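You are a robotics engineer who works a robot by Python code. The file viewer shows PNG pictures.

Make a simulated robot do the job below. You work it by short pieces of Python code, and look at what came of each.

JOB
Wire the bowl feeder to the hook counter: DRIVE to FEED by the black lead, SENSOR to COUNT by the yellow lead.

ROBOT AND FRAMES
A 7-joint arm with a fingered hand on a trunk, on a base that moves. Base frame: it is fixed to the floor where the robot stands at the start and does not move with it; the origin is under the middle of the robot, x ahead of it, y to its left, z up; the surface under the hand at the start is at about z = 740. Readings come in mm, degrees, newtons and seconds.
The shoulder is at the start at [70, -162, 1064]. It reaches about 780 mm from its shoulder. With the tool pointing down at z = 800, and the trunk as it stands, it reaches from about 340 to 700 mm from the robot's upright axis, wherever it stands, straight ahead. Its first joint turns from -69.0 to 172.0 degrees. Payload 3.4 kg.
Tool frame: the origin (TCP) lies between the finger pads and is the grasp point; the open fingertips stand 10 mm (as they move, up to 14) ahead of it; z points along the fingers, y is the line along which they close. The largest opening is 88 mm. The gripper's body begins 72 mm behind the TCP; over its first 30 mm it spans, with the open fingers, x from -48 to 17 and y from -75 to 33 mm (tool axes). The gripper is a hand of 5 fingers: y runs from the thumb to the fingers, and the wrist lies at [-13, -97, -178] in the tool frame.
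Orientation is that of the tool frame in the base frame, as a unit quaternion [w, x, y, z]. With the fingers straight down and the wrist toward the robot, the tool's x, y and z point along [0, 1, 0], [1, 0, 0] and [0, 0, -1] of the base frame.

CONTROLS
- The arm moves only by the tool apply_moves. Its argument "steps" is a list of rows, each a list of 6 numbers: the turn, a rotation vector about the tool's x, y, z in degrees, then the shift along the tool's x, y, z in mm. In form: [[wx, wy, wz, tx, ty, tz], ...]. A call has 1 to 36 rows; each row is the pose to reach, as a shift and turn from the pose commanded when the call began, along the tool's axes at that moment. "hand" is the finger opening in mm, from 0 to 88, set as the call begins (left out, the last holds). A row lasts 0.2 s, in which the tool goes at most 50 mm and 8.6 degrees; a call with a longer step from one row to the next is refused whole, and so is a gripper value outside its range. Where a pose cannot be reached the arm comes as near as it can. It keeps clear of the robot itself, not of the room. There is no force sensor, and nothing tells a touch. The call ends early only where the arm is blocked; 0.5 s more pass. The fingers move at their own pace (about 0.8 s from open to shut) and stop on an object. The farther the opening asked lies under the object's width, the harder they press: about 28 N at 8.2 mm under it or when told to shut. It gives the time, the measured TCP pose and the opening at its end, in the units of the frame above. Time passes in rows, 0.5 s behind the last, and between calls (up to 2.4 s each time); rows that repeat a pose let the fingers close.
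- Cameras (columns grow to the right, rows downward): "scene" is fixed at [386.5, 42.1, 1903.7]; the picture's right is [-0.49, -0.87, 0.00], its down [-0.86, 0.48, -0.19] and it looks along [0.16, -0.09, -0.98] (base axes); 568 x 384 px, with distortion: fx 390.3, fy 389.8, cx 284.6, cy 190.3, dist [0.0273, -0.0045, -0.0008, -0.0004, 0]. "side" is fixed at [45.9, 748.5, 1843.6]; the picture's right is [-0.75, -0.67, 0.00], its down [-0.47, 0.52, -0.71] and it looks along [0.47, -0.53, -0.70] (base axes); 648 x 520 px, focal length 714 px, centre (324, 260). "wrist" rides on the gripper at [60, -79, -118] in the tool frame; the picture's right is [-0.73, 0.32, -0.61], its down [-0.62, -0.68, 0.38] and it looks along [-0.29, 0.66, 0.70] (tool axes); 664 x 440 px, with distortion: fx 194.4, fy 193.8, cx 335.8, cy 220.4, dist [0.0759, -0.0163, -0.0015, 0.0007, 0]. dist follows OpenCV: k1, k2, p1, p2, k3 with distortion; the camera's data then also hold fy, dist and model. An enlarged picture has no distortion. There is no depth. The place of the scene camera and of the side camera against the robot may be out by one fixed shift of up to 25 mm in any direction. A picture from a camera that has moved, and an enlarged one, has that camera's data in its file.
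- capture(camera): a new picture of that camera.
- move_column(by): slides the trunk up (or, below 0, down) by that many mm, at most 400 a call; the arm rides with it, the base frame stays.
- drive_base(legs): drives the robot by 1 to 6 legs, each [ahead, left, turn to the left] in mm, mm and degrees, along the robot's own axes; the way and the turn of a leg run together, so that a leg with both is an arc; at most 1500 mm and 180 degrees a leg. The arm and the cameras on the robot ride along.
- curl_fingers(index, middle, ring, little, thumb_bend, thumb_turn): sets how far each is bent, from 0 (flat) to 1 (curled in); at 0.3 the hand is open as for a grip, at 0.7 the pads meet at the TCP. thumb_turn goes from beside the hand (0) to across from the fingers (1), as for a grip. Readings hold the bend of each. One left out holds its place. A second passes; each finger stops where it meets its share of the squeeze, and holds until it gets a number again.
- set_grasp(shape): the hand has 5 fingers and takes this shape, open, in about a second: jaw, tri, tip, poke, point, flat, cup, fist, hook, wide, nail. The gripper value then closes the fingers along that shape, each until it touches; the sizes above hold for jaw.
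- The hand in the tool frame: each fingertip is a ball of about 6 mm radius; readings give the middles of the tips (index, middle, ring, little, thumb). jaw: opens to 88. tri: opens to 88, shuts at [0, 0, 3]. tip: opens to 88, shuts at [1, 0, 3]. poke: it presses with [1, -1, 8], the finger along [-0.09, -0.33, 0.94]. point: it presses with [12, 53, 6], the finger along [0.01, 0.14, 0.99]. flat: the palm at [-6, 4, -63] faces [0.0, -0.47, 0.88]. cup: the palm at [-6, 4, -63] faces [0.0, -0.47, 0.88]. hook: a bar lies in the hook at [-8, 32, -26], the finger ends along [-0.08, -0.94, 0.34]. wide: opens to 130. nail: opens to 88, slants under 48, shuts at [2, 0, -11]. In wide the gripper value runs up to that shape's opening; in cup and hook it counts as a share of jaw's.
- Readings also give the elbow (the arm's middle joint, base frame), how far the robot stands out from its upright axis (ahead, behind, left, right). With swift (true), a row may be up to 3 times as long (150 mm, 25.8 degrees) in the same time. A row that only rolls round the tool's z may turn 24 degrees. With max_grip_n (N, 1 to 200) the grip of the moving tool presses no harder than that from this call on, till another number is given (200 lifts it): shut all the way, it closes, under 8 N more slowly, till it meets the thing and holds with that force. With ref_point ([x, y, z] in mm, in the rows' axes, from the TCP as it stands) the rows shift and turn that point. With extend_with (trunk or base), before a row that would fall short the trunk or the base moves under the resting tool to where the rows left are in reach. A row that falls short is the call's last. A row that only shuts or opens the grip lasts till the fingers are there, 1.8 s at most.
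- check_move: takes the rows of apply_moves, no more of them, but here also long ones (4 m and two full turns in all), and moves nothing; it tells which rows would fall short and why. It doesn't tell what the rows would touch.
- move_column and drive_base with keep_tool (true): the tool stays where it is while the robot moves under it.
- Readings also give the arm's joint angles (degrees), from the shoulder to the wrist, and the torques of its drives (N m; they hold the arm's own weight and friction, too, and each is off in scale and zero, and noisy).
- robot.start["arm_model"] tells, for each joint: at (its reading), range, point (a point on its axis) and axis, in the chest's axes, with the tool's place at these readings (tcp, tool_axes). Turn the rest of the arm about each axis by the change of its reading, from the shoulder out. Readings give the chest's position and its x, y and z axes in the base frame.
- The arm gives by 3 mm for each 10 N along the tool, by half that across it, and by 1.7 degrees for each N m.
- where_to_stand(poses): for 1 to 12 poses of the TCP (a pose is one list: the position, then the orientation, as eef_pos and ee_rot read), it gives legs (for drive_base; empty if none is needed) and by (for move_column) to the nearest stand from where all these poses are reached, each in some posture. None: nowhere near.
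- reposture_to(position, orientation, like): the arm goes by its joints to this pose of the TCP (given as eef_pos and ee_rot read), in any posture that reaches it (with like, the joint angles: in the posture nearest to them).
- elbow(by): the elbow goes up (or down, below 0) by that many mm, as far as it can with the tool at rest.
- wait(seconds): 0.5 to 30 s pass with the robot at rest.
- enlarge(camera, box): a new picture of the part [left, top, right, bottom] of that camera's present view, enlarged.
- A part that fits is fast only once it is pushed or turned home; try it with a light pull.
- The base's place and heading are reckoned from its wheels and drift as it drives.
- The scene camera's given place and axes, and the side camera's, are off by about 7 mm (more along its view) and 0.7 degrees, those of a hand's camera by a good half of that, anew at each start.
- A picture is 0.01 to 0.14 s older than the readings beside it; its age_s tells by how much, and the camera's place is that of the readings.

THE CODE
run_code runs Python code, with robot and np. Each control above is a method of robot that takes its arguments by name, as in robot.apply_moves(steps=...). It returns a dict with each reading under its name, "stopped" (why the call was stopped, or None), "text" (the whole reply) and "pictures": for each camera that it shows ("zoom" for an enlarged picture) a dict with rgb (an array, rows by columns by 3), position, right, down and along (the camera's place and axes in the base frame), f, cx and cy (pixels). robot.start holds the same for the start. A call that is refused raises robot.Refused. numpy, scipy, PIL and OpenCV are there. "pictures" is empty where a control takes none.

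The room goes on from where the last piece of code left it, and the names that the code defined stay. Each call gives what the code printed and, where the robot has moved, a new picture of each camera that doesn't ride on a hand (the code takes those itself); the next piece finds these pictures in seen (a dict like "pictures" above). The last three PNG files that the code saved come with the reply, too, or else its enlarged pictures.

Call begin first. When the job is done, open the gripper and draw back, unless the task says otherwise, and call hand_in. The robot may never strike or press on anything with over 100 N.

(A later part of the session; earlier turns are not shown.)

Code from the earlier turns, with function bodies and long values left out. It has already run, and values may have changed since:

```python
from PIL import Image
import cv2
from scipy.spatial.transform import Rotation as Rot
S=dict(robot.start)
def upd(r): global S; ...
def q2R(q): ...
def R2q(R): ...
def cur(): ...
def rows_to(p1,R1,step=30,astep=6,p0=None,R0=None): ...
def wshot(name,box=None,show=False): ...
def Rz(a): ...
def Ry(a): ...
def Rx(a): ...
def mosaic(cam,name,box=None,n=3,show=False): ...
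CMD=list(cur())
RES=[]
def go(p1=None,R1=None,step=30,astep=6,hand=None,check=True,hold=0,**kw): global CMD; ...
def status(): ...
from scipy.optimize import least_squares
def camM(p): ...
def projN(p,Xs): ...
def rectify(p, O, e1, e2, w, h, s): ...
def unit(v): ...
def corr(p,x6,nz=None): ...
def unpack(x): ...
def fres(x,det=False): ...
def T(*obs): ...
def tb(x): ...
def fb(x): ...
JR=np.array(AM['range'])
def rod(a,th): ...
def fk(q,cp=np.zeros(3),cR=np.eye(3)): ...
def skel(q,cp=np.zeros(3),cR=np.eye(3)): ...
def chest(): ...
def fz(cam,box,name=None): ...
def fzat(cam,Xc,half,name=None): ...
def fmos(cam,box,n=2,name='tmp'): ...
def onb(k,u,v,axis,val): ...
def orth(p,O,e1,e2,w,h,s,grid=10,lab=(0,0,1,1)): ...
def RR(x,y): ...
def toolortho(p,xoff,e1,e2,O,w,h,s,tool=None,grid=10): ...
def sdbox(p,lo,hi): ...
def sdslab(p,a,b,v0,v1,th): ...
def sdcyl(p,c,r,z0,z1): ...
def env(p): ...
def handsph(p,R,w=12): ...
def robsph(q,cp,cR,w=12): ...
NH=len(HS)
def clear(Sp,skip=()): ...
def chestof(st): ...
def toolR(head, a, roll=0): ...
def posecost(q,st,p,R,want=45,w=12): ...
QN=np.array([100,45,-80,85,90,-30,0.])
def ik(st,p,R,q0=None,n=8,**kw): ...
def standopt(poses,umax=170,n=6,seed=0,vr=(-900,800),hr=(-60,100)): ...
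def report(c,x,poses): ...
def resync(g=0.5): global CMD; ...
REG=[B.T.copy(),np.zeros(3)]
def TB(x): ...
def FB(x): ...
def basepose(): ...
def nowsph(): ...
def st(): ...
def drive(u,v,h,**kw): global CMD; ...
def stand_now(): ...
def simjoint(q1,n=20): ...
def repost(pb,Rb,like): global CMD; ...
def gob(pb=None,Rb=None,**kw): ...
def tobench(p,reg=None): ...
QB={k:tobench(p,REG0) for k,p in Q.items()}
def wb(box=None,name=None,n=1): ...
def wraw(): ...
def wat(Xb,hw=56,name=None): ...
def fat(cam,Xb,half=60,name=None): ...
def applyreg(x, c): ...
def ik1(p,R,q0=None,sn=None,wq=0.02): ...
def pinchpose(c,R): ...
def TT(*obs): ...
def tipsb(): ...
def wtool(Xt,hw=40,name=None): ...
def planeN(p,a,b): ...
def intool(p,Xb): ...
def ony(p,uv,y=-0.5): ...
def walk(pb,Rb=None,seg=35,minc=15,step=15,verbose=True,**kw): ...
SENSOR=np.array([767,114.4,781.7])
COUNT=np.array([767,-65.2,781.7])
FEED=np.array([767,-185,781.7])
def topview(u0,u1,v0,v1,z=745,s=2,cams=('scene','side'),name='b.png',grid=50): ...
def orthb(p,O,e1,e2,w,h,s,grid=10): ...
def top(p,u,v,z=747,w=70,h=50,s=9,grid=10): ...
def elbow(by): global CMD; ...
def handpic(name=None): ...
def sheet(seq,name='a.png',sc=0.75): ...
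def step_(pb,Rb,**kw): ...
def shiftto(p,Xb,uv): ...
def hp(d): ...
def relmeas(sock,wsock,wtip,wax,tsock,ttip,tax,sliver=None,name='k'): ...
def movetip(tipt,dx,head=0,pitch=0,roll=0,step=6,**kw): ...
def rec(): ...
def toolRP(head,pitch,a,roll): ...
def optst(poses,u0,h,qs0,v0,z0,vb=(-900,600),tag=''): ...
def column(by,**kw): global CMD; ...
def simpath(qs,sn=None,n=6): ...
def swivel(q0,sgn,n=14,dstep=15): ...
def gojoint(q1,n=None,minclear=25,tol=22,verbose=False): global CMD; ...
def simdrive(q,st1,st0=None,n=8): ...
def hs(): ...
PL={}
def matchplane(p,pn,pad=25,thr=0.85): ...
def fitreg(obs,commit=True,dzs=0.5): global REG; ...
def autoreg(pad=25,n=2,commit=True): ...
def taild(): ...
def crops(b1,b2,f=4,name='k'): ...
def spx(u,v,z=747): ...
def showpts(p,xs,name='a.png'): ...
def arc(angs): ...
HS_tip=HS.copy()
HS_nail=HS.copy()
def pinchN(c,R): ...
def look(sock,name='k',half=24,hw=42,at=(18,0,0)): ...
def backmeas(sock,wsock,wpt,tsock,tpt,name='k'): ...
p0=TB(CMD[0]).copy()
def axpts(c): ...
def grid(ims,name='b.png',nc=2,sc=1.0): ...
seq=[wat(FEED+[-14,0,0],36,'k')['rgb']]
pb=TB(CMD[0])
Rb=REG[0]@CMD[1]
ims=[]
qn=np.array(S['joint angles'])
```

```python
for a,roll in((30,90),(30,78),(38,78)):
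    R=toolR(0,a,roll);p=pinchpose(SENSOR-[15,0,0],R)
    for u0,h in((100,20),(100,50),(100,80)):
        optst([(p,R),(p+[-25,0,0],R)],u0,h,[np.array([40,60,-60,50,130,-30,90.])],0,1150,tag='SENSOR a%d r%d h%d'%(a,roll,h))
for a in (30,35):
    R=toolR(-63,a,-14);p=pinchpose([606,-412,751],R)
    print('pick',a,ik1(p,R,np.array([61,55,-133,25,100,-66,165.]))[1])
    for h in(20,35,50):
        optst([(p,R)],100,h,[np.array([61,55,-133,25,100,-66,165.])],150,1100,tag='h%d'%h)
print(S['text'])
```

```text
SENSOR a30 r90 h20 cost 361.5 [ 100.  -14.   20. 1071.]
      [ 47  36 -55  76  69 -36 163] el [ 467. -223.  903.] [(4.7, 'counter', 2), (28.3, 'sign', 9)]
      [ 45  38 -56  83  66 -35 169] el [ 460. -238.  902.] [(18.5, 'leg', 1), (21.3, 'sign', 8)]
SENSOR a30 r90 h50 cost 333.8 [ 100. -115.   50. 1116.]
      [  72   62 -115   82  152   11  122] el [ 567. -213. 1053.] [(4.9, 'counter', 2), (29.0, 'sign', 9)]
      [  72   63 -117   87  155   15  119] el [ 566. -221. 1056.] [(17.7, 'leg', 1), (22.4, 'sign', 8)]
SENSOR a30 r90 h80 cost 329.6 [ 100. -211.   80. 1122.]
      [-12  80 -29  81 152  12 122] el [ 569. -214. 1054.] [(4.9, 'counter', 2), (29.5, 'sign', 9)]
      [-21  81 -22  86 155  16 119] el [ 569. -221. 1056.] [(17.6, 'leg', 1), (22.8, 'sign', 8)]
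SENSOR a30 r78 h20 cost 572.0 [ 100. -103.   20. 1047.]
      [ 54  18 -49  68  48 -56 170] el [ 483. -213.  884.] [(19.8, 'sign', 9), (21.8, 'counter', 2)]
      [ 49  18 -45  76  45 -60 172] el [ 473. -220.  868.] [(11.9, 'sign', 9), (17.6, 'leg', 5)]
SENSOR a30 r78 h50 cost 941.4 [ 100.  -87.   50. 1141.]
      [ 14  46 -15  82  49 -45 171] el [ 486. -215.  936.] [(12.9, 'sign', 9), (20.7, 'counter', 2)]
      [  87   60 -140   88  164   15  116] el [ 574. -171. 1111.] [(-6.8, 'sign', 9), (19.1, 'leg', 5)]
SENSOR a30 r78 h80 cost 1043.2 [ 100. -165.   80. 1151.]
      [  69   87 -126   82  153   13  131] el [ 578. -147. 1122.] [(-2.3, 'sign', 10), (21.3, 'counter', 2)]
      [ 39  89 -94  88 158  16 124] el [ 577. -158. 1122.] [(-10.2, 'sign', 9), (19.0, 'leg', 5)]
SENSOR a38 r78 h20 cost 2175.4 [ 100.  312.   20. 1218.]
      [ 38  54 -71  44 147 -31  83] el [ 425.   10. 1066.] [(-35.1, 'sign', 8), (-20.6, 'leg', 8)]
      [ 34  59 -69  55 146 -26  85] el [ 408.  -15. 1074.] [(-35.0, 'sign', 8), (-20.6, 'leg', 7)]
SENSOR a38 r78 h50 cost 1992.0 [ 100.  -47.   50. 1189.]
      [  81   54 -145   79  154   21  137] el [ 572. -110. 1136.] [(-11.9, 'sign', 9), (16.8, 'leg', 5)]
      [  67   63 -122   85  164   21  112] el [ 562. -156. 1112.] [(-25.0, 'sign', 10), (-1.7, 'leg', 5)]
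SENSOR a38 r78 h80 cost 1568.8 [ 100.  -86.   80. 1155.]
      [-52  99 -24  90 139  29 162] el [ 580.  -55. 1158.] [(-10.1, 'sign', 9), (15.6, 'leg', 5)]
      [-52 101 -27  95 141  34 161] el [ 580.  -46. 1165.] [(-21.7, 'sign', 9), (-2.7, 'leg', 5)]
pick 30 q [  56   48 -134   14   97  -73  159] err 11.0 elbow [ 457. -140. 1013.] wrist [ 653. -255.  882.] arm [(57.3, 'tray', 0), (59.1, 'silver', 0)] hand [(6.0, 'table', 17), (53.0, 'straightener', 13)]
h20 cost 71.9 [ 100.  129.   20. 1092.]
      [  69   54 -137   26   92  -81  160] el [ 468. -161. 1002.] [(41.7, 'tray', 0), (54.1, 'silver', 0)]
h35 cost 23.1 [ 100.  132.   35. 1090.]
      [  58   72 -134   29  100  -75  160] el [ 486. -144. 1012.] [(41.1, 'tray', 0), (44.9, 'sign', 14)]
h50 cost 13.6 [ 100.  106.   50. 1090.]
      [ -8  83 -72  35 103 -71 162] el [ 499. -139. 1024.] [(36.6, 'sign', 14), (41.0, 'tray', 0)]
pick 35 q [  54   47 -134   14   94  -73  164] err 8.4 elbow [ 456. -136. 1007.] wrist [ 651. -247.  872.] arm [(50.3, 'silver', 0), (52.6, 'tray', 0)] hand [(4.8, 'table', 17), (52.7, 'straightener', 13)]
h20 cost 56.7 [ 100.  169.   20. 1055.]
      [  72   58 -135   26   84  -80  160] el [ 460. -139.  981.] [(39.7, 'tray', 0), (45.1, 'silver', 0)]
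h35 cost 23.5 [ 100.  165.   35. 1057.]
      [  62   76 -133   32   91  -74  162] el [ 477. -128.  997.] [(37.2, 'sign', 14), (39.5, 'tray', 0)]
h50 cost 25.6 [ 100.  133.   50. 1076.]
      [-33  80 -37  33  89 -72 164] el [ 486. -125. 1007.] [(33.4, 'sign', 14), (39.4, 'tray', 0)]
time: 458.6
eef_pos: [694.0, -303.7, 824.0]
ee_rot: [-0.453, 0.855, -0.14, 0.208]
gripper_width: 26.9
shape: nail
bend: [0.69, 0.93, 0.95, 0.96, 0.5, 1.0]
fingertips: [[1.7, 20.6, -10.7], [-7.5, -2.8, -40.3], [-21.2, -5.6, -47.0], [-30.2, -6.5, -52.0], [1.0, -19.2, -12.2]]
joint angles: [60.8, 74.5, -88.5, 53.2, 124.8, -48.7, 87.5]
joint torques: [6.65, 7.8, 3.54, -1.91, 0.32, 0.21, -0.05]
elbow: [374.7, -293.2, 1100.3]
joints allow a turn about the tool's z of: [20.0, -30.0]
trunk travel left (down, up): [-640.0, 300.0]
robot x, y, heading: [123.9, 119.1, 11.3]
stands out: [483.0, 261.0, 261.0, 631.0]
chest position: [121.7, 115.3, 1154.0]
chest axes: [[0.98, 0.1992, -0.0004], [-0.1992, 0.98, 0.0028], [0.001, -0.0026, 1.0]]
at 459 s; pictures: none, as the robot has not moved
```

```python
import time
HS=HS_nail
walk([690,-235,860],None,minc=20)
walk([650,-290,880],toolR(-10,30,35),minc=20)
r=upd(robot.set_grasp(shape='tip'));HS=HS_tip
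def ft(): return np.array(S['fingertips'])
for w in (30,20,12):
    go(hand=w,hold=3,check=False);print(w,S['gripper_width'],S['bend'],ft()[[0,4]].ravel())
print(ft())
```

```text
tcp [ 691.3 -236.5  858.5] res [ 1.  -1.6 -1.5  0.   0.2 -0. ] w 26.9 J [ 61  85 -87  63 124 -51  88] elbow [ 370. -270. 1129.] cz 1154.0 | arm [(68.5, 'shelf', 2), (71.8, 'tree', 2)] hand [(67.3, 'tray', 2), (76.4, 'counter', 17)]
tcp [ 650.7 -289.6  881.5] res [ 0.7  0.2  1.5  0.  -0.4  0. ] w 26.9 J [ 60 100 -84  92  76 -47 140] elbow [ 308. -297. 1163.] cz 1148.6 | arm [(78.7, 'shelf', 2), (105.5, 'sign2', 2)] hand [(107.3, 'tray', 1), (125.1, 'silver', 1)]
30 31.5 [0.57, 0.93, 0.95, 0.96, 0.56, 1.0] [  0.1  21.    3.2  -0.4 -21.8   1.6]
20 20.6 [0.61, 0.93, 0.95, 0.96, 0.61, 1.0] [ -0.1  15.2   3.1  -0.5 -17.5   2.4]
12 11.3 [0.63, 0.93, 0.95, 0.96, 0.65, 1.0] [  0.5  11.7   3.9   0.1 -11.6   2. ]
[[  0.5  11.7   3.9]
 [ -7.2  -3.8 -38.3]
 [-20.8  -6.  -45.4]
 [-30.9  -6.7 -52.2]
 [  0.1 -11.6   2. ]]
at 470 s; pictures: scene, side
```

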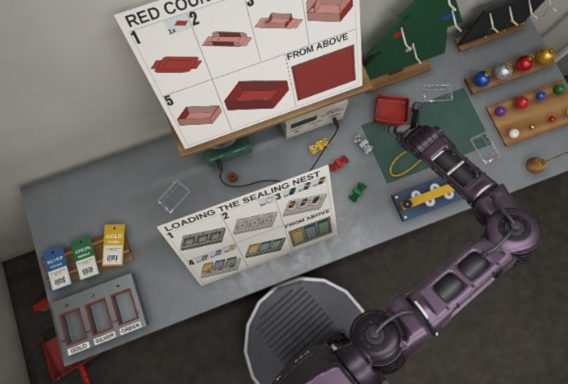

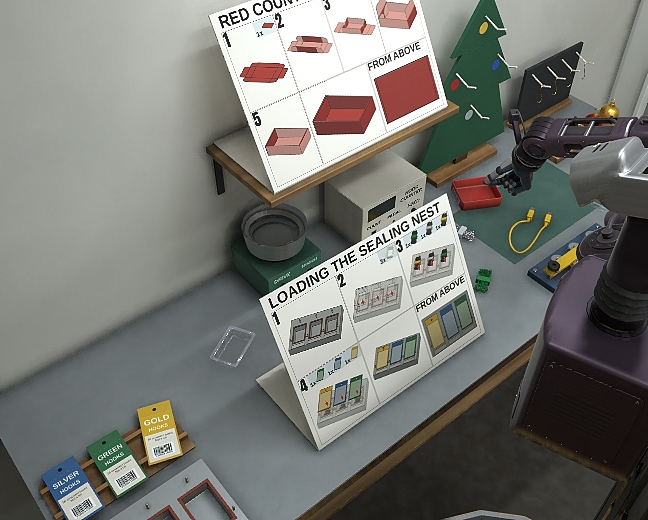

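```python
CF=[]
def curl(**kw):
    r=upd(robot.curl_fingers(**kw));f=ft();d=f[0]-f[4]
    print(kw,S['bend'],'idx',f[0],'th',f[4],'gap %.1f tilt %.1f'%(np.linalg.norm(d)-12,np.degrees(np.arctan2(d[2],d[1]))),r['stopped']);CF.append((S['bend'],f))
ims=[]
for kw in (dict(index=.45),dict(thumb_bend=.7),dict(thumb_bend=.75),dict(thumb_bend=.8),dict(index=.5),dict(thumb_bend=.85),dict(index=.55,thumb_bend=.75)):
    curl(**kw)
    ims.append(wtool((0,8,-10),50,'k')['rgb'])
grid([ims[1],ims[3],ims[5],ims[6]])
```

```text
{'index': 0.45} [0.45, 0.93, 0.95, 0.96, 0.64, 1.0] idx [ 4.9 33.2  4.7] th [  0.7 -12.4   2. ] gap 33.9 tilt 3.4 None
{'thumb_bend': 0.7} [0.45, 0.93, 0.95, 0.96, 0.7, 1.0] idx [ 4.9 33.2  4.7] th [-0.6 -6.3  3.7] gap 27.9 tilt 1.5 None
{'thumb_bend': 0.75} [0.45, 0.93, 0.95, 0.96, 0.77, 1.0] idx [ 4.9 33.2  4.7] th [ 1.9  1.5 -0.7] gap 20.3 tilt 9.7 None
{'thumb_bend': 0.8} [0.45, 0.93, 0.95, 0.96, 0.79, 1.0] idx [ 4.9 33.2  4.7] th [ 2.6  8.6 -4.5] gap 14.4 tilt 20.5 None
{'index': 0.5} [0.49, 0.93, 0.95, 0.96, 0.79, 1.0] idx [ 5.3 28.1  3.5] th [ 2.6  8.6 -4.5] gap 9.2 tilt 22.3 None
{'thumb_bend': 0.85} [0.49, 0.93, 0.95, 0.96, 0.85, 1.0] idx [ 5.3 28.1  3.5] th [ 5.3 15.6 -9.6] gap 6.1 tilt 46.3 None
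{'index': 0.55, 'thumb_bend': 0.75} [0.55, 0.93, 0.95, 0.96, 0.75, 1.0] idx [ 5.3 22.3  3.9] th [ 1.8  1.9 -1.5] gap 9.4 tilt 14.8 None
at 477 s; pictures: scene, side, b.png
```

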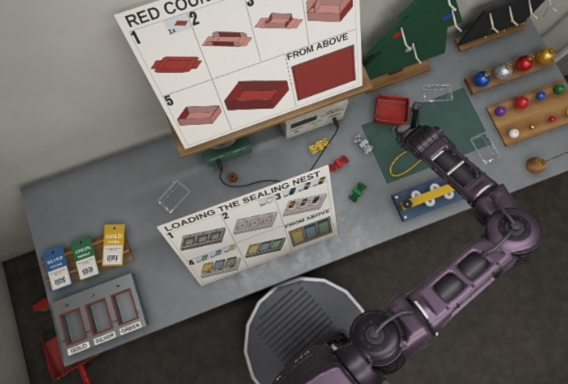

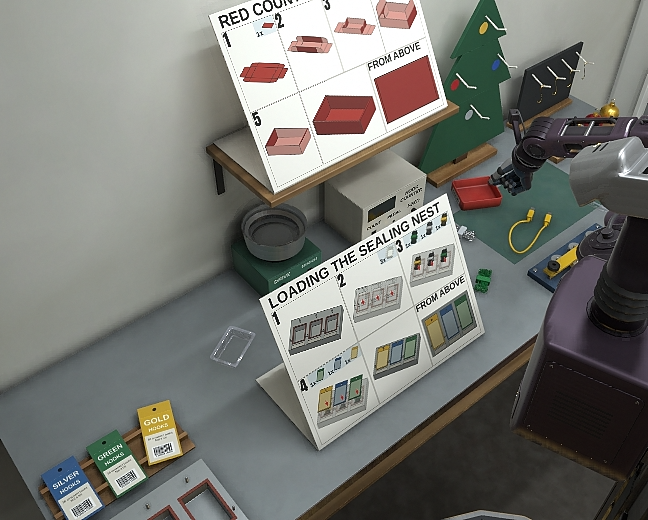

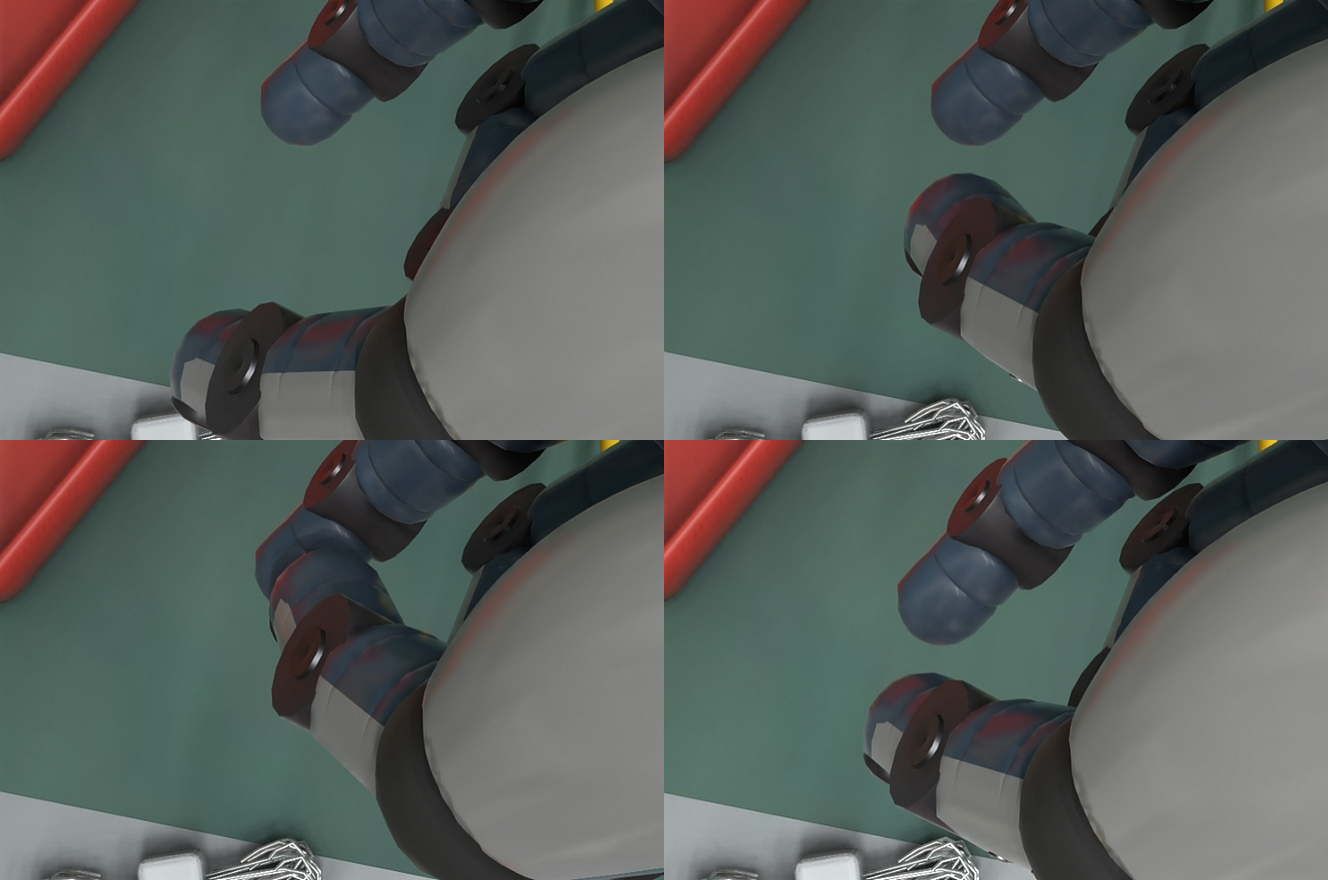

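```python
r=upd(robot.set_grasp(shape='tip'));go(hand=33,hold=3,check=False);print(ft()[[0,4]],S['bend'])
def Qc(c):
    c=unit(np.array(c,float));ax=np.cross([0,1,0],c);s=np.linalg.norm(ax)
    return Rot.from_rotvec(ax/s*np.arcsin(s)).as_matrix() if s>1e-9 else np.eye(3)
IDX=np.array([0.2,23.5,3.3]);THB=np.array([1.8,1.5,-1.0]);CQ=Qc(IDX-THB);SHUTC=(IDX+THB)/2
def toolC(head,a,roll): return toolR(head,a,roll)@CQ.T
def pinchC(c,R): return np.array(c,float)-R@SHUTC
HS_c=HS_tip.copy();HS_c[0,:3]=IDX;HS_c[1,1]=28;HS_c[2,1]=31;HS_c[3,1]=28;HS_c[5,1]=27.5;HS_c[6,1]=26;HS_c[17,:3]=THB;HS_c[18,1]=-13;HS_c[19,1]=-23;HS=HS_c
R1=toolC(-63,32,0);P1=(pinchC([606,-412,751],R1),R1)
R2=toolC(0,32,90);P2=(pinchC(COUNT-[16,0,0],R2),R2)
print(clear(handsph(*P2))[:4],clear(handsph(*P1))[:3])
for h in(20,30,40):
    optst([P1,P2],100,h,[np.array([61,65,-133,30,100,-70,160.]),np.array([50,66,-85,64,138,-25,99.])],130,1100,tag='h%d'%h)
topview(480,720,-500,-200,z=745,s=3)
```

```text
[[ -0.4  22.6   3.6]
 [  0.1 -22.9   1.4]] [0.55, 0.93, 0.95, 0.96, 0.54, 1.0]
[(9.5, 'counter', 0), (11.1, 'gold', 5), (20.5, 'table', 1), (33.2, 'red', 13)] [(3.5, 'table', 0), (31.7, 'tray', 25), (48.2, 'silver', 25)]
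h20 cost 115.5 [ 100.  129.   20. 1081.]
      [  70   52 -139   23   95  -81  162] el [ 472. -155.  991.] [(33.7, 'tray', 0), (45.1, 'counter', 5)]
      [ 70  73 -97  72 135 -35 109] el [ 419. -232. 1039.] [(28.1, 'counter', 2), (80.4, 'red', 0)]
h30 cost 72.1 [ 100.  137.   30. 1071.]
      [  66   67 -135   27   95  -78  162] el [ 482. -145.  996.] [(32.8, 'tray', 0), (43.5, 'counter', 5)]
      [  78   88 -111   75  148  -34   99] el [ 424. -216. 1054.] [(28.1, 'counter', 2), (80.4, 'red', 0)]
h40 cost 62.4 [ 100.  109.   40. 1101.]
      [  51   73 -133   30  107  -73  165] el [ 499. -143. 1017.] [(32.8, 'tray', 0), (36.4, 'sign', 14)]
      [-52  74  29  77 128 -36 108] el [ 417. -227. 1038.] [(28.0, 'counter', 2), (80.4, 'red', 0)]
at 480 s; pictures: scene, side, b.png
```

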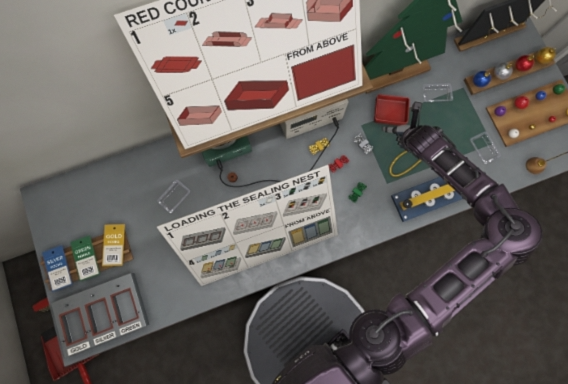

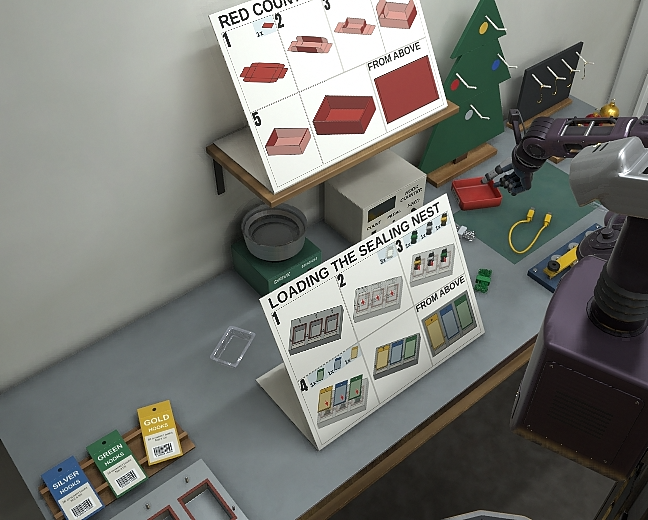

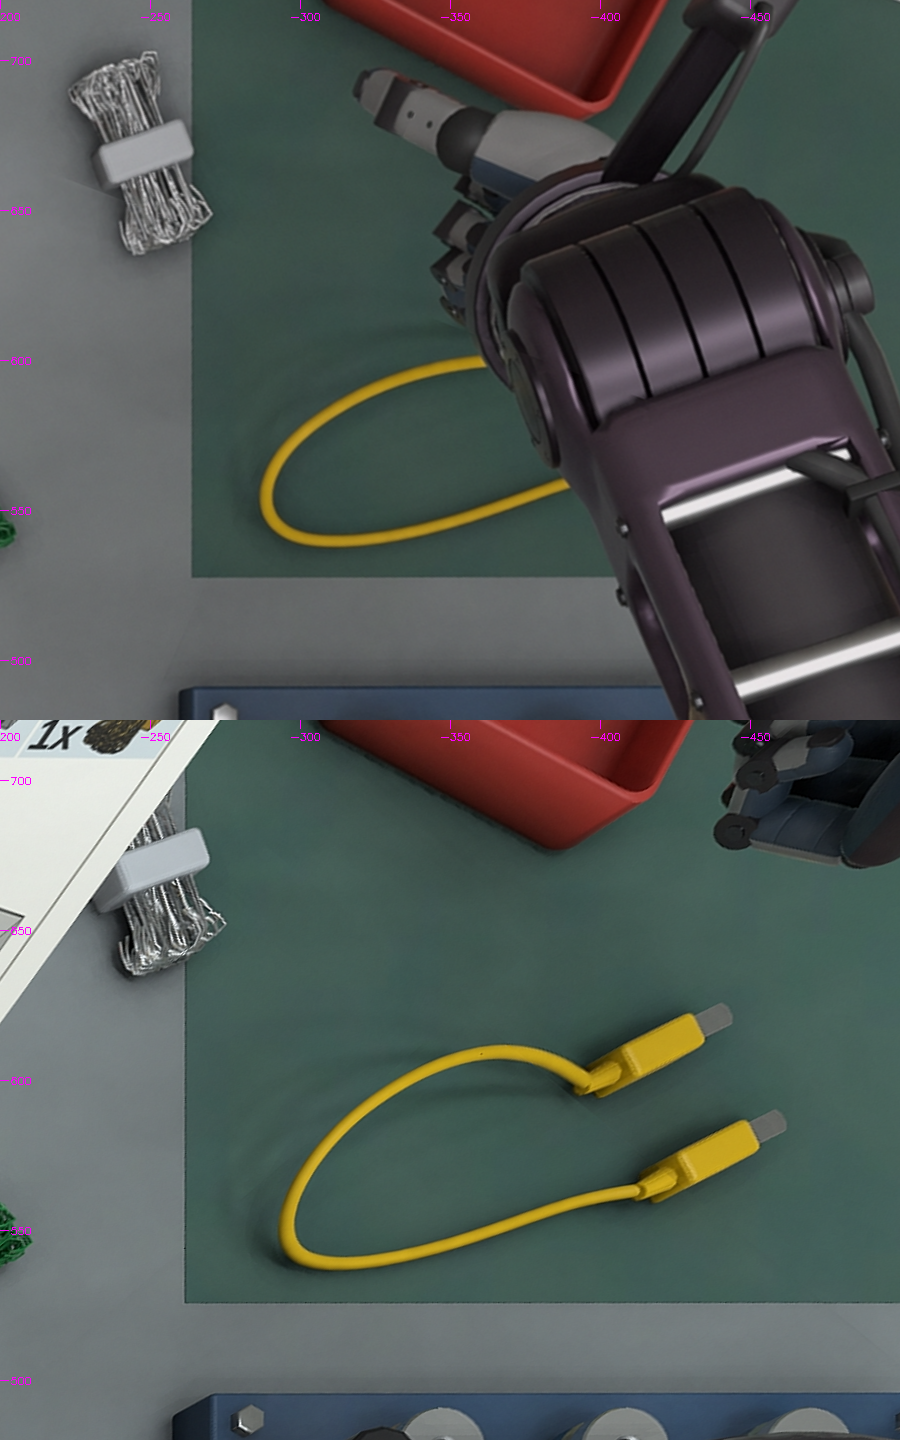

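```python
def search(poses,n=14,seed=0,u0=100,hb=(-40,90),vb=(-700,300),show=3,q0s=None):
    rng=np.random.default_rng(seed);out=[];m=len(poses)
    for it in range(n):
        q=np.array([rng.uniform(20,130),rng.uniform(30,110),rng.uniform(-130,-30),rng.uniform(40,110),rng.uniform(-150,150),rng.uniform(-60,60),rng.uniform(-150,150)]) if q0s is None else q0s[it%len(q0s)]
        x0=np.r_[np.clip(poses[0][0][1]+rng.uniform(-100,300),vb[0]+1,vb[1]-1),rng.uniform(*hb),rng.uniform(1100,1400),np.tile(np.clip(q,JR[:,0]+1,JR[:,1]-1),m)]
        f=lambda x:np.concatenate([posecost(x[3+7*k:10+7*k],[u0,x[0],x[1],x[2]],*P_) for k,P_ in enumerate(poses)]+[(x[3+7*k:10+7*k]-x[10+7*k:17+7*k])*0.02 for k in range(m-1)])
        s=least_squares(f,x0,x_scale=np.r_[5,1,5,np.ones(7*m)],bounds=(np.r_[vb[0],hb[0],900,np.tile(JR[:,0],m)],np.r_[vb[1],hb[1],1440,np.tile(JR[:,1],m)]),max_nfev=35)
        out.append((s.cost,s.x))
    out.sort(key=lambda t:t[0])
    for c,x in out[:show]:
        sn=np.r_[u0,x[:3]];print('  cost %.1f'%c,np.round(sn))
        for k in range(m):
            q=x[3+7*k:10+7*k];print('      ',np.round(q).astype(int),'el',np.round(skel(q,*chestof(sn))[0][3]),clear(robsph(q,*chestof(sn))[0][NH-5:])[:2])
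    return out
HS=HS_tip;t0=time.time()
for hd,c in((-110,(598,-307)),(-85,(603,-300)),(-45,(609,-280))):
    R=toolR(hd,32,0);print(hd);search([(pinchpose([*c,751],R),R)],n=12);print(time.time()-t0)
```

```text
-110
  cost 102.5 [ 100. -301.   74. 1159.]
       [  64   80 -133   61  -32   78   54] el [ 578. -303. 1110.] [(10.2, 'counter', 5), (36.9, 'tree', 5)]
  cost 102.5 [ 100. -301.   74. 1159.]
       [  64   80 -133   61  -32   78   54] el [ 578. -303. 1110.] [(10.2, 'counter', 5), (36.9, 'tree', 5)]
  cost 102.5 [ 100. -301.   74. 1159.]
       [  64   80 -133   61  -32   78   54] el [ 578. -303. 1110.] [(10.2, 'counter', 5), (36.9, 'tree', 5)]
11.594686031341553
-85
  cost 5.2 [ 100. -238.   82. 1249.]
       [  32   67 -133   45  -18   67   24] el [ 549. -171. 1119.] [(36.3, 'counter', 5), (45.4, 'shelf', 10)]
  cost 5.3 [ 100.  -51.   65. 1234.]
       [  31   69 -133   44  -30   63   16] el [ 551. -124. 1112.] [(36.3, 'counter', 5), (45.9, 'shelf', 10)]
  cost 5.3 [ 100.  -10.   60. 1228.]
       [  34   68 -133   41  -35   65   14] el [ 544. -120. 1107.] [(36.3, 'counter', 5), (45.0, 'sign', 11)]
25.780186653137207
-45
  cost 1.6 [ 100. -207.   69. 1226.]
       [  56   71 -127   82   89  -67 -130] el [ 573. -221. 1144.] [(42.1, 'sign', 5), (62.7, 'red', 0)]
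  cost 2.9 [ 100. -264.   90. 1143.]
       [  28   97 -102   96  -83   63   48] el [ 570. -204. 1149.] [(42.0, 'sign', 5), (62.7, 'red', 0)]
  cost 3.0 [ 100.  -56.   40. 1262.]
       [  59   53 -133   69 -100   67   39] el [ 532. -205. 1141.] [(42.1, 'sign', 5), (62.7, 'red', 0)]
38.87071394920349
at 480 s; pictures: none, as the robot has not moved
```

```python
HS=HS_c
qA=np.array([50,65,-130,40,-70,65,-10.]);qC=np.array([70,73,-97,72,-45,35,-71.]);qS=np.array([72,62,-115,82,-28,-11,-58.]);qB=np.array([32,67,-133,45,-18,67,24.])
def atstand(sn,poses,q0s,names):
    for (p,R),q0,nm in zip(poses,q0s,names):
        f=lambda x:posecost(x[1:],[sn[0],sn[1],sn[2],x[0]],p,R)
        s=least_squares(f,np.r_[1180,q0],x_scale=np.r_[5,np.ones(7)],bounds=(np.r_[900,JR[:,0]],np.r_[1440,JR[:,1]]),max_nfev=40)
        s4=[*sn[:3],s.x[0]];q=s.x[1:]
        print('   ',nm,'cost %.0f cz %.0f'%(s.cost,s.x[0]),np.round(q).astype(int),'el',np.round(skel(q,*chestof(s4))[0][3]),clear(robsph(q,*chestof(s4))[0][NH-5:])[:2])
RB=toolR(-85,32,0);PB=(pinchpose([603,-300,751],RB),RB);RS=toolR(0,33,90);PS=(pinchpose(SENSOR-[17,0,0],RS),RS)
for sn in([102,132,19.8],[100,0,40],[100,-115,50],[100,-115,65],[100,-200,65]):
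    print(sn);atstand(sn,[P1,P2,PB,PS],[qA,qC,qB,qS],['A','COUNT','B','SENSOR'])
```

```text
[102, 132, 19.8]
    A cost 91 cz 1078 [  71   53 -139   25  -86   81  -17] el [ 473. -156.  994.] [(33.7, 'tray', 0), (45.1, 'counter', 5)]
    COUNT cost 15 cz 1136 [  72   67 -114   64  -18   30  -93] el [ 441. -207. 1081.] [(28.1, 'counter', 2), (80.4, 'red', 0)]
    B cost 106 cz 1157 [  70   46 -144   32  -65   81   10] el [ 485. -125. 1059.] [(40.8, 'counter', 5), (48.1, 'sign', 11)]
    SENSOR cost 205 cz 901 [ 82  68 -84  96 -80  37 -16] el [ 447. -207.  884.] [(11.9, 'counter', 2), (17.0, 'sign', 9)]
[100, 0, 40]
    A cost 24 cz 1187 [  50   60 -135   34  -71   74    1] el [ 513. -198. 1061.] [(32.5, 'tray', 0), (43.1, 'counter', 5)]
    COUNT cost 15 cz 1149 [  67   83 -115   83   -5   10  -98] el [ 493. -275. 1113.] [(28.1, 'counter', 2), (80.4, 'red', 0)]
    B cost 21 cz 1229 [  55   55 -135   40  -58   74   24] el [ 524. -167. 1102.] [(37.0, 'counter', 5), (59.0, 'silver', 0)]
    SENSOR cost 96 cz 917 [  93   80 -102  106   74  -30 -162] el [ 511. -255.  917.] [(13.9, 'counter', 2), (24.0, 'leg', 5)]
[100, -115, 50]
    A cost 22 cz 1227 [  46   57 -135   39  -63   74   12] el [ 534. -234. 1085.] [(32.5, 'tray', 0), (43.0, 'counter', 5)]
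    COUNT cost 14 cz 1153 [  67   83 -116   89   -4   -3  -92] el [ 535. -317. 1118.] [(28.1, 'counter', 2), (69.3, 'shelf', 9)]
    B cost 15 cz 1244 [  55   55 -135   47  -53   73   34] el [ 547. -207. 1118.] [(36.8, 'counter', 5), (47.1, 'shelf', 10)]
    SENSOR cost 84 cz 954 [  84   75  -98  102   52  -30 -138] el [ 558. -272.  940.] [(13.9, 'counter', 2), (24.0, 'leg', 5)]
[100, -115, 65]
    A cost 10 cz 1221 [  27   65 -133   39  -42   65    4] el [ 542. -190. 1081.] [(32.2, 'tray', 0), (42.6, 'counter', 5)]
    COUNT cost 15 cz 1093 [  63  108 -112   98   -2    1  -92] el [ 521. -308. 1115.] [(28.1, 'counter', 2), (73.9, 'shelf', 9)]
    B cost 5 cz 1259 [  36   62 -133   41  -33   67   23] el [ 548. -158. 1117.] [(36.3, 'counter', 5), (46.1, 'shelf', 10)]
    SENSOR cost 84 cz 916 [  84   99  -92  109   62  -33 -147] el [ 545. -272.  918.] [(13.9, 'counter', 2), (24.0, 'leg', 5)]
[100, -200, 65]
    A cost 13 cz 1226 [  41   64 -134   47  -53   70   16] el [ 555. -242. 1099.] [(32.4, 'tray', 0), (42.8, 'counter', 5)]
    COUNT cost 14 cz 1134 [  64   93 -113   94   -2   -9  -86] el [ 557. -332. 1120.] [(28.1, 'counter', 2), (61.5, 'shelf', 9)]
    B cost 9 cz 1257 [  47   59 -134   45  -39   70   34] el [ 553. -206. 1122.] [(36.6, 'counter', 5), (42.8, 'shelf', 10)]
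    SENSOR cost 84 cz 987 [  80   82 -100   97   39  -27 -122] el [ 578. -268.  970.] [(13.9, 'counter', 2), (23.9, 'leg', 5)]
at 480 s; pictures: none, as the robot has not moved
```

```python
print(np.round(S['joint angles']))
sn=stand_now();sn1=sn+[0,0,0,90]
qs=[[45,100,-84,115,76,-47,140],[45,100,-84,115,60,0,120],[45,100,-84,115,0,20,60],[40,100,-90,115,-60,50,-10]]
simpath(qs,sn1)
for q in qs: print(np.round(skel(np.array(q,float),*chestof(sn1))[0][[3,5]]).ravel())
NS=np.array([100,-115,60,sn1[3]])
for q in ([40,100,-90,115,-60,50,-10],[25,100,-90,115,-60,50,-10],[20,90,-90,110,-60,50,-10]):
    simdrive(q,NS,sn1)
Rp=toolC(-63,32,0);Pp=pinchC([606,-412,830],Rp)
print(ik1(Pp,Rp,np.array([30,65,-133,45,-45,65,4.]),NS)[1])
```

```text
[ 60. 100. -84.  92.  76. -47. 140.]
[ 45 100 -84 115  76 -47 140] (70.3, 'sign', 18) [ 523. -153.  899.]
[ 45 100 -84 115  60   0 120] (-4.6, 'sign', 18) [602. -59. 987.]
[ 45 100 -84 115   0  20  60] (-7.6, 'sign', 8) [551. -45. 964.]
[ 40 100 -90 115 -60  50 -10] (-0.8, 'sign', 0) [ 416. -108.  882.]
[ 311. -292. 1260.  487. -186. 1096.]
[ 311. -292. 1260.  487. -186. 1096.]
[ 311. -292. 1260.  487. -186. 1096.]
[ 311. -292. 1259.  455. -198. 1060.]
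(19.2, 'sign', 18) end tcp [494. -96. 882.]
(49.6, 'straightener', 0) end tcp [ 446. -180.  857.]
(25.5, 'straightener', 17) end tcp [ 407. -180.  816.]
q [  42   81 -119   62  -75   74   19] err 0.7 elbow [ 553. -254. 1177.] wrist [ 684. -258.  949.] arm [(32.5, 'shelf', 8), (56.8, 'tree', 2)] hand [(81.7, 'tray', 18), (82.1, 'table', 0)]
at 480 s; pictures: none, as the robot has not moved
```

```python
q0=np.array(S['joint angles'])
MS=np.array([98,-115,19.8,sn1[3]]);simdrive(q0,MS,sn1)
qs=[[55,100,-84,100,60,0,120],[55,100,-84,100,0,20,60],[60,100,-95,90,-60,55,0]]
simpath(qs,MS)
Sp,tc,tR=robsph(np.array(qs[-1],float),*chestof(MS));print(tc,tR)
q=np.array(qs[-1],float)
for h in (30,40,50,60):
    q,t=ik1(tc,tR,q,np.array([98,-115,h,sn1[3]]));print(h,t)
```

```text
(91.9, 'shelf', 18) end tcp [ 645. -534.  974.]
[ 55 100 -84 100  60   0 120] (68.4, 'tree', 0) [ 688. -400. 1044.]
[ 55 100 -84 100   0  20  60] (68.4, 'tree', 0) [ 647. -378. 1009.]
[ 60 100 -95  90 -60  55   0] (93.9, 'straightener', 0) [ 548. -488.  911.]
[ 548.1  -487.95  911.24] [[-0.11 -0.79  0.6 ]
 [-0.94  0.28  0.21]
 [-0.33 -0.54 -0.77]]
30 q [  63  111 -107   89  -51   51   -9] err 0.0 elbow [ 317. -518. 1271.] wrist [ 519. -540. 1105.] arm [(185.5, 'baubles', 2), (208.0, 'straightener', 0)] hand [(100.8, 'straightener', 0), (146.9, 'baubles', 17)]
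40 q [  69  122 -118   86  -46   51  -17] err 0.0 elbow [ 326. -493. 1277.] wrist [ 519. -540. 1105.] arm [(185.5, 'baubles', 2), (208.0, 'straightener', 0)] hand [(100.8, 'straightener', 0), (146.9, 'baubles', 17)]
50 q [  75  132 -125   81  -43   54  -23] err 0.0 elbow [ 331. -466. 1274.] wrist [ 519. -540. 1105.] arm [(185.5, 'baubles', 2), (208.0, 'straightener', 0)] hand [(100.8, 'straightener', 0), (146.9, 'baubles', 17)]
60 q [  73  137 -136   73  -27   55  -37] err 0.1 elbow [ 360. -429. 1283.] wrist [ 519. -540. 1105.] arm [(185.6, 'baubles', 2), (208.0, 'straightener', 0)] hand [(100.8, 'straightener', 0), (147.0, 'baubles', 17)]
at 480 s; pictures: none, as the robot has not moved
```

```python
column(90)
drive(98,-115,19.8);st()
for q in qs: gojoint(q,minclear=40,verbose=True)
```

```text
tcp [ 649.2 -290.9  970.3] res [ 0.1  0.2  1.  -0.  -0.3  0.1] w 34.7 J [ 60 100 -85  92  76 -47 140] elbow [ 307. -297. 1250.] cz 1236.5 | arm [(97.6, 'shelf', 2), (116.0, 'sign2', 2)] hand [(94.5, 'shelf', 18), (123.0, 'sign2', 19)]
drive None [  93.65 -123.27   19.9 ]
tcp [ 645.9 -542.4  970.8] res  w 34.7 J [ 60 100 -84  92  76 -47 140] elbow [ 302. -550. 1250.] cz 1236.6 | arm [(137.5, 'tree', 2), (227.7, 'baubles', 0)] hand [(123.0, 'baubles', 0), (138.1, 'tree', 17)]
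None [ 58 100 -84  96  68 -24 130] dev [ 3  0 -2  1 -1 -1  1]
None [ 55 100 -84 100  60   0 120] dev [ 4  0 -3  1  4 -1 -4]
tcp [ 687.2 -406.8 1043.3] res  w 34.7 J [ 59 100 -87 101  64  -1 116] elbow [ 300. -549. 1253.] cz 1238.4 | arm [(169.3, 'tree', 0), (238.8, 'shelf', 0)] hand [(69.3, 'tree', 0), (168.0, 'shelf', 17)]
None [ 58 100 -86 101  43   6  97] dev [-3  0  3  0  3  0 -3]
None [ 55 100 -84 100  23  13  77] dev [-4  0  3  1  3  0 -2]
None [ 53 100 -82 101  13  17  67] dev [-3  1  2  1  3 -1 -3]
None [ 55 100 -84 100   0  20  60] dev [-1  0  1  1  1 -1 -2]
tcp [ 645.7 -384.7 1007. ] res  w 34.7 J [ 54 100 -83 101   1  19  58] elbow [ 302. -549. 1258.] cz 1240.2 | arm [(180.9, 'tree', 0), (227.8, 'shelf', 0)] hand [(121.9, 'tree', 0), (131.4, 'shelf', 1)]
None [ 56 100 -87  97 -19  31  39] dev [-5  1  4  1  3  0 -2]
None [ 56 100 -89  94 -38  43  18] dev [-6  1  5  1  2  0 -1]
None [ 60 100 -95  90 -60  55   0] dev [-8  1  7  1  2 -1 -1]
tcp [ 545.6 -495.6  908.2] res  w 34.7 J [ 52 101 -88  91 -58  54  -1] elbow [ 299. -549. 1252.] cz 1232.2 | arm [(182.6, 'baubles', 2), (205.9, 'straightener', 0)] hand [(89.7, 'straightener', 0), (140.6, 'table', 0)]
at 495 s; pictures: scene, side
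```

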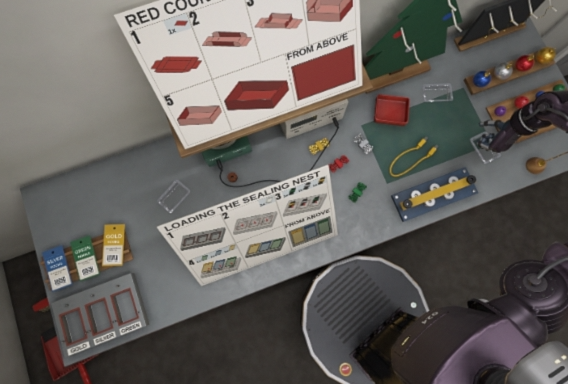

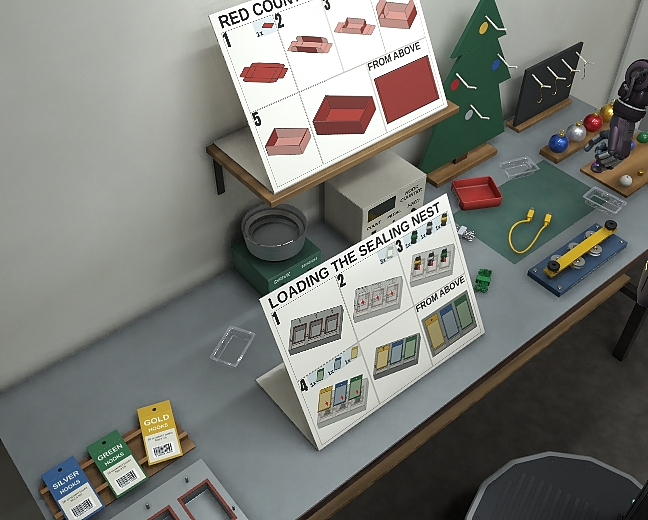

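```python
walk([570,-420,910],None,minc=40,seg=50,step=25)
for h in (40,60):
    b=basepose();drive(b[0],b[1],h,keep_tool=True);st()
```

```text
tcp [ 571.8 -420.9  910. ] res [ 1.7 -1.2  0.  -0.3  0.2 -0.4] w 34.7 J [ 51  95 -81  99 -69  53  18] elbow [ 323. -541. 1236.] cz 1232.3 | arm [(202.4, 'baubles', 2), (202.8, 'tree', 5)] hand [(99.8, 'straightener', 0), (141.8, 'table', 0)]
drive None [  92.6  -120.29   40.5 ]
tcp [ 572.8 -416.   909.8] res  w 34.7 J [  53  118 -104   99  -45   41   -5] elbow [ 364. -483. 1296.] cz 1229.8 | arm [(199.5, 'tree', 5), (204.4, 'baubles', 2)] hand [(101.1, 'straightener', 0), (142.2, 'table', 0)]
drive None [  93.17 -122.73   60.4 ]
tcp [ 573.4 -414.7  909.9] res  w 34.7 J [  67  137 -127   90  -35   46  -21] elbow [ 370. -429. 1296.] cz 1229.4 | arm [(198.1, 'tree', 5), (203.2, 'baubles', 2)] hand [(101.0, 'straightener', 0), (141.5, 'table', 0)]
at 503 s; pictures: scene, side
```

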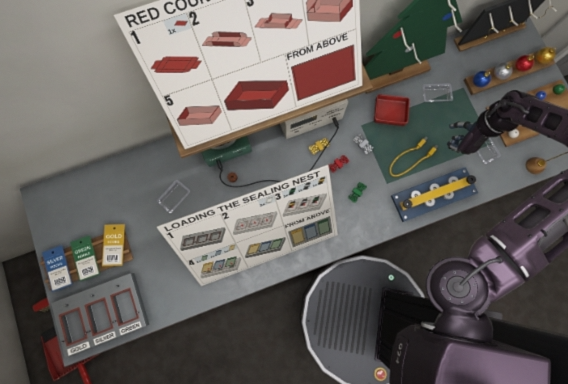

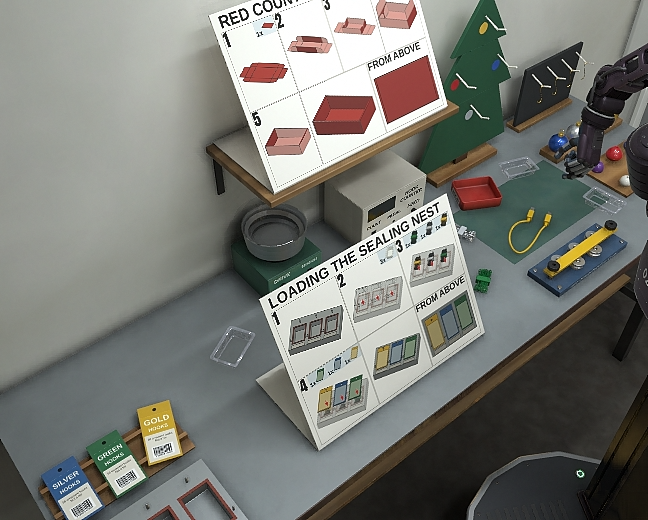

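```python
print(PL.keys() if hasattr(PL,'keys') else PL)
o=autoreg(pad=50,n=2,commit=False)
p=QB['reg'];print(p['rgb'].shape)
showpts(p,np.array([COUNT,FEED,SENSOR,[596,-392,749],[619,-437,749],[561,-410,749],[583,-455,749],[767,-222,868],[767,-31,868],[529,-264,742],[495,-260,760]]))
```

```text
dict_keys(['s1', 's2', 'ctr', 'fdr'])
s1 0 s2 0 ctr 23 fdr 0 reg [ 0.01  3.66 -0.   -0.98] n 23 median/max res mm 0.06 0.98
(871, 1310, 3)
at 503 s; pictures: a.png
```

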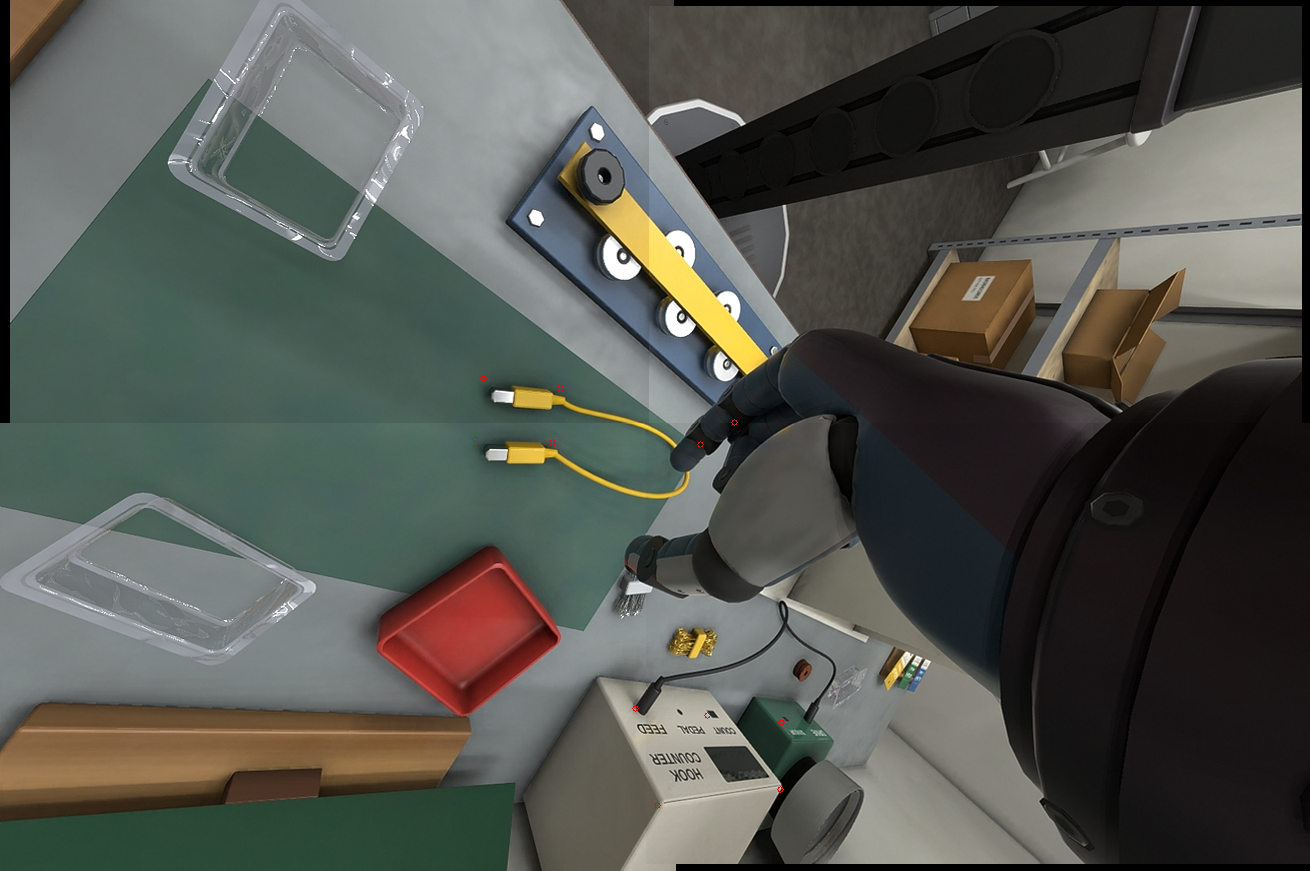

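```python
o=autoreg(pad=25,n=2,commit=True)
ims=[wat([596,-430,749],42,'y1')['rgb'],wat([700,-120,760],62,'b1')['rgb']]
p=QB['reg'];showpts(p,np.array([COUNT,FEED,SENSOR,[596,-392,749],[619,-437,749],[561,-410,749],[583,-455,749],[767,-222,868],[767,-31,868],[529,-264,742],[728,-265,742],[728,-612,742]]))
Image.fromarray(np.hstack([cv2.resize(i,(664,440)) for i in ims])).save('c.png')
topview(600,790,-260,230,z=745,s=2.4,cams=('scene',))
```

```text
s1 0 s2 0 ctr 23 fdr 0 reg [ 0.02  3.67 -0.   -0.98] n 23 median/max res mm 0.06 0.98
at 503 s; pictures: a.png, c.png, b.png
```

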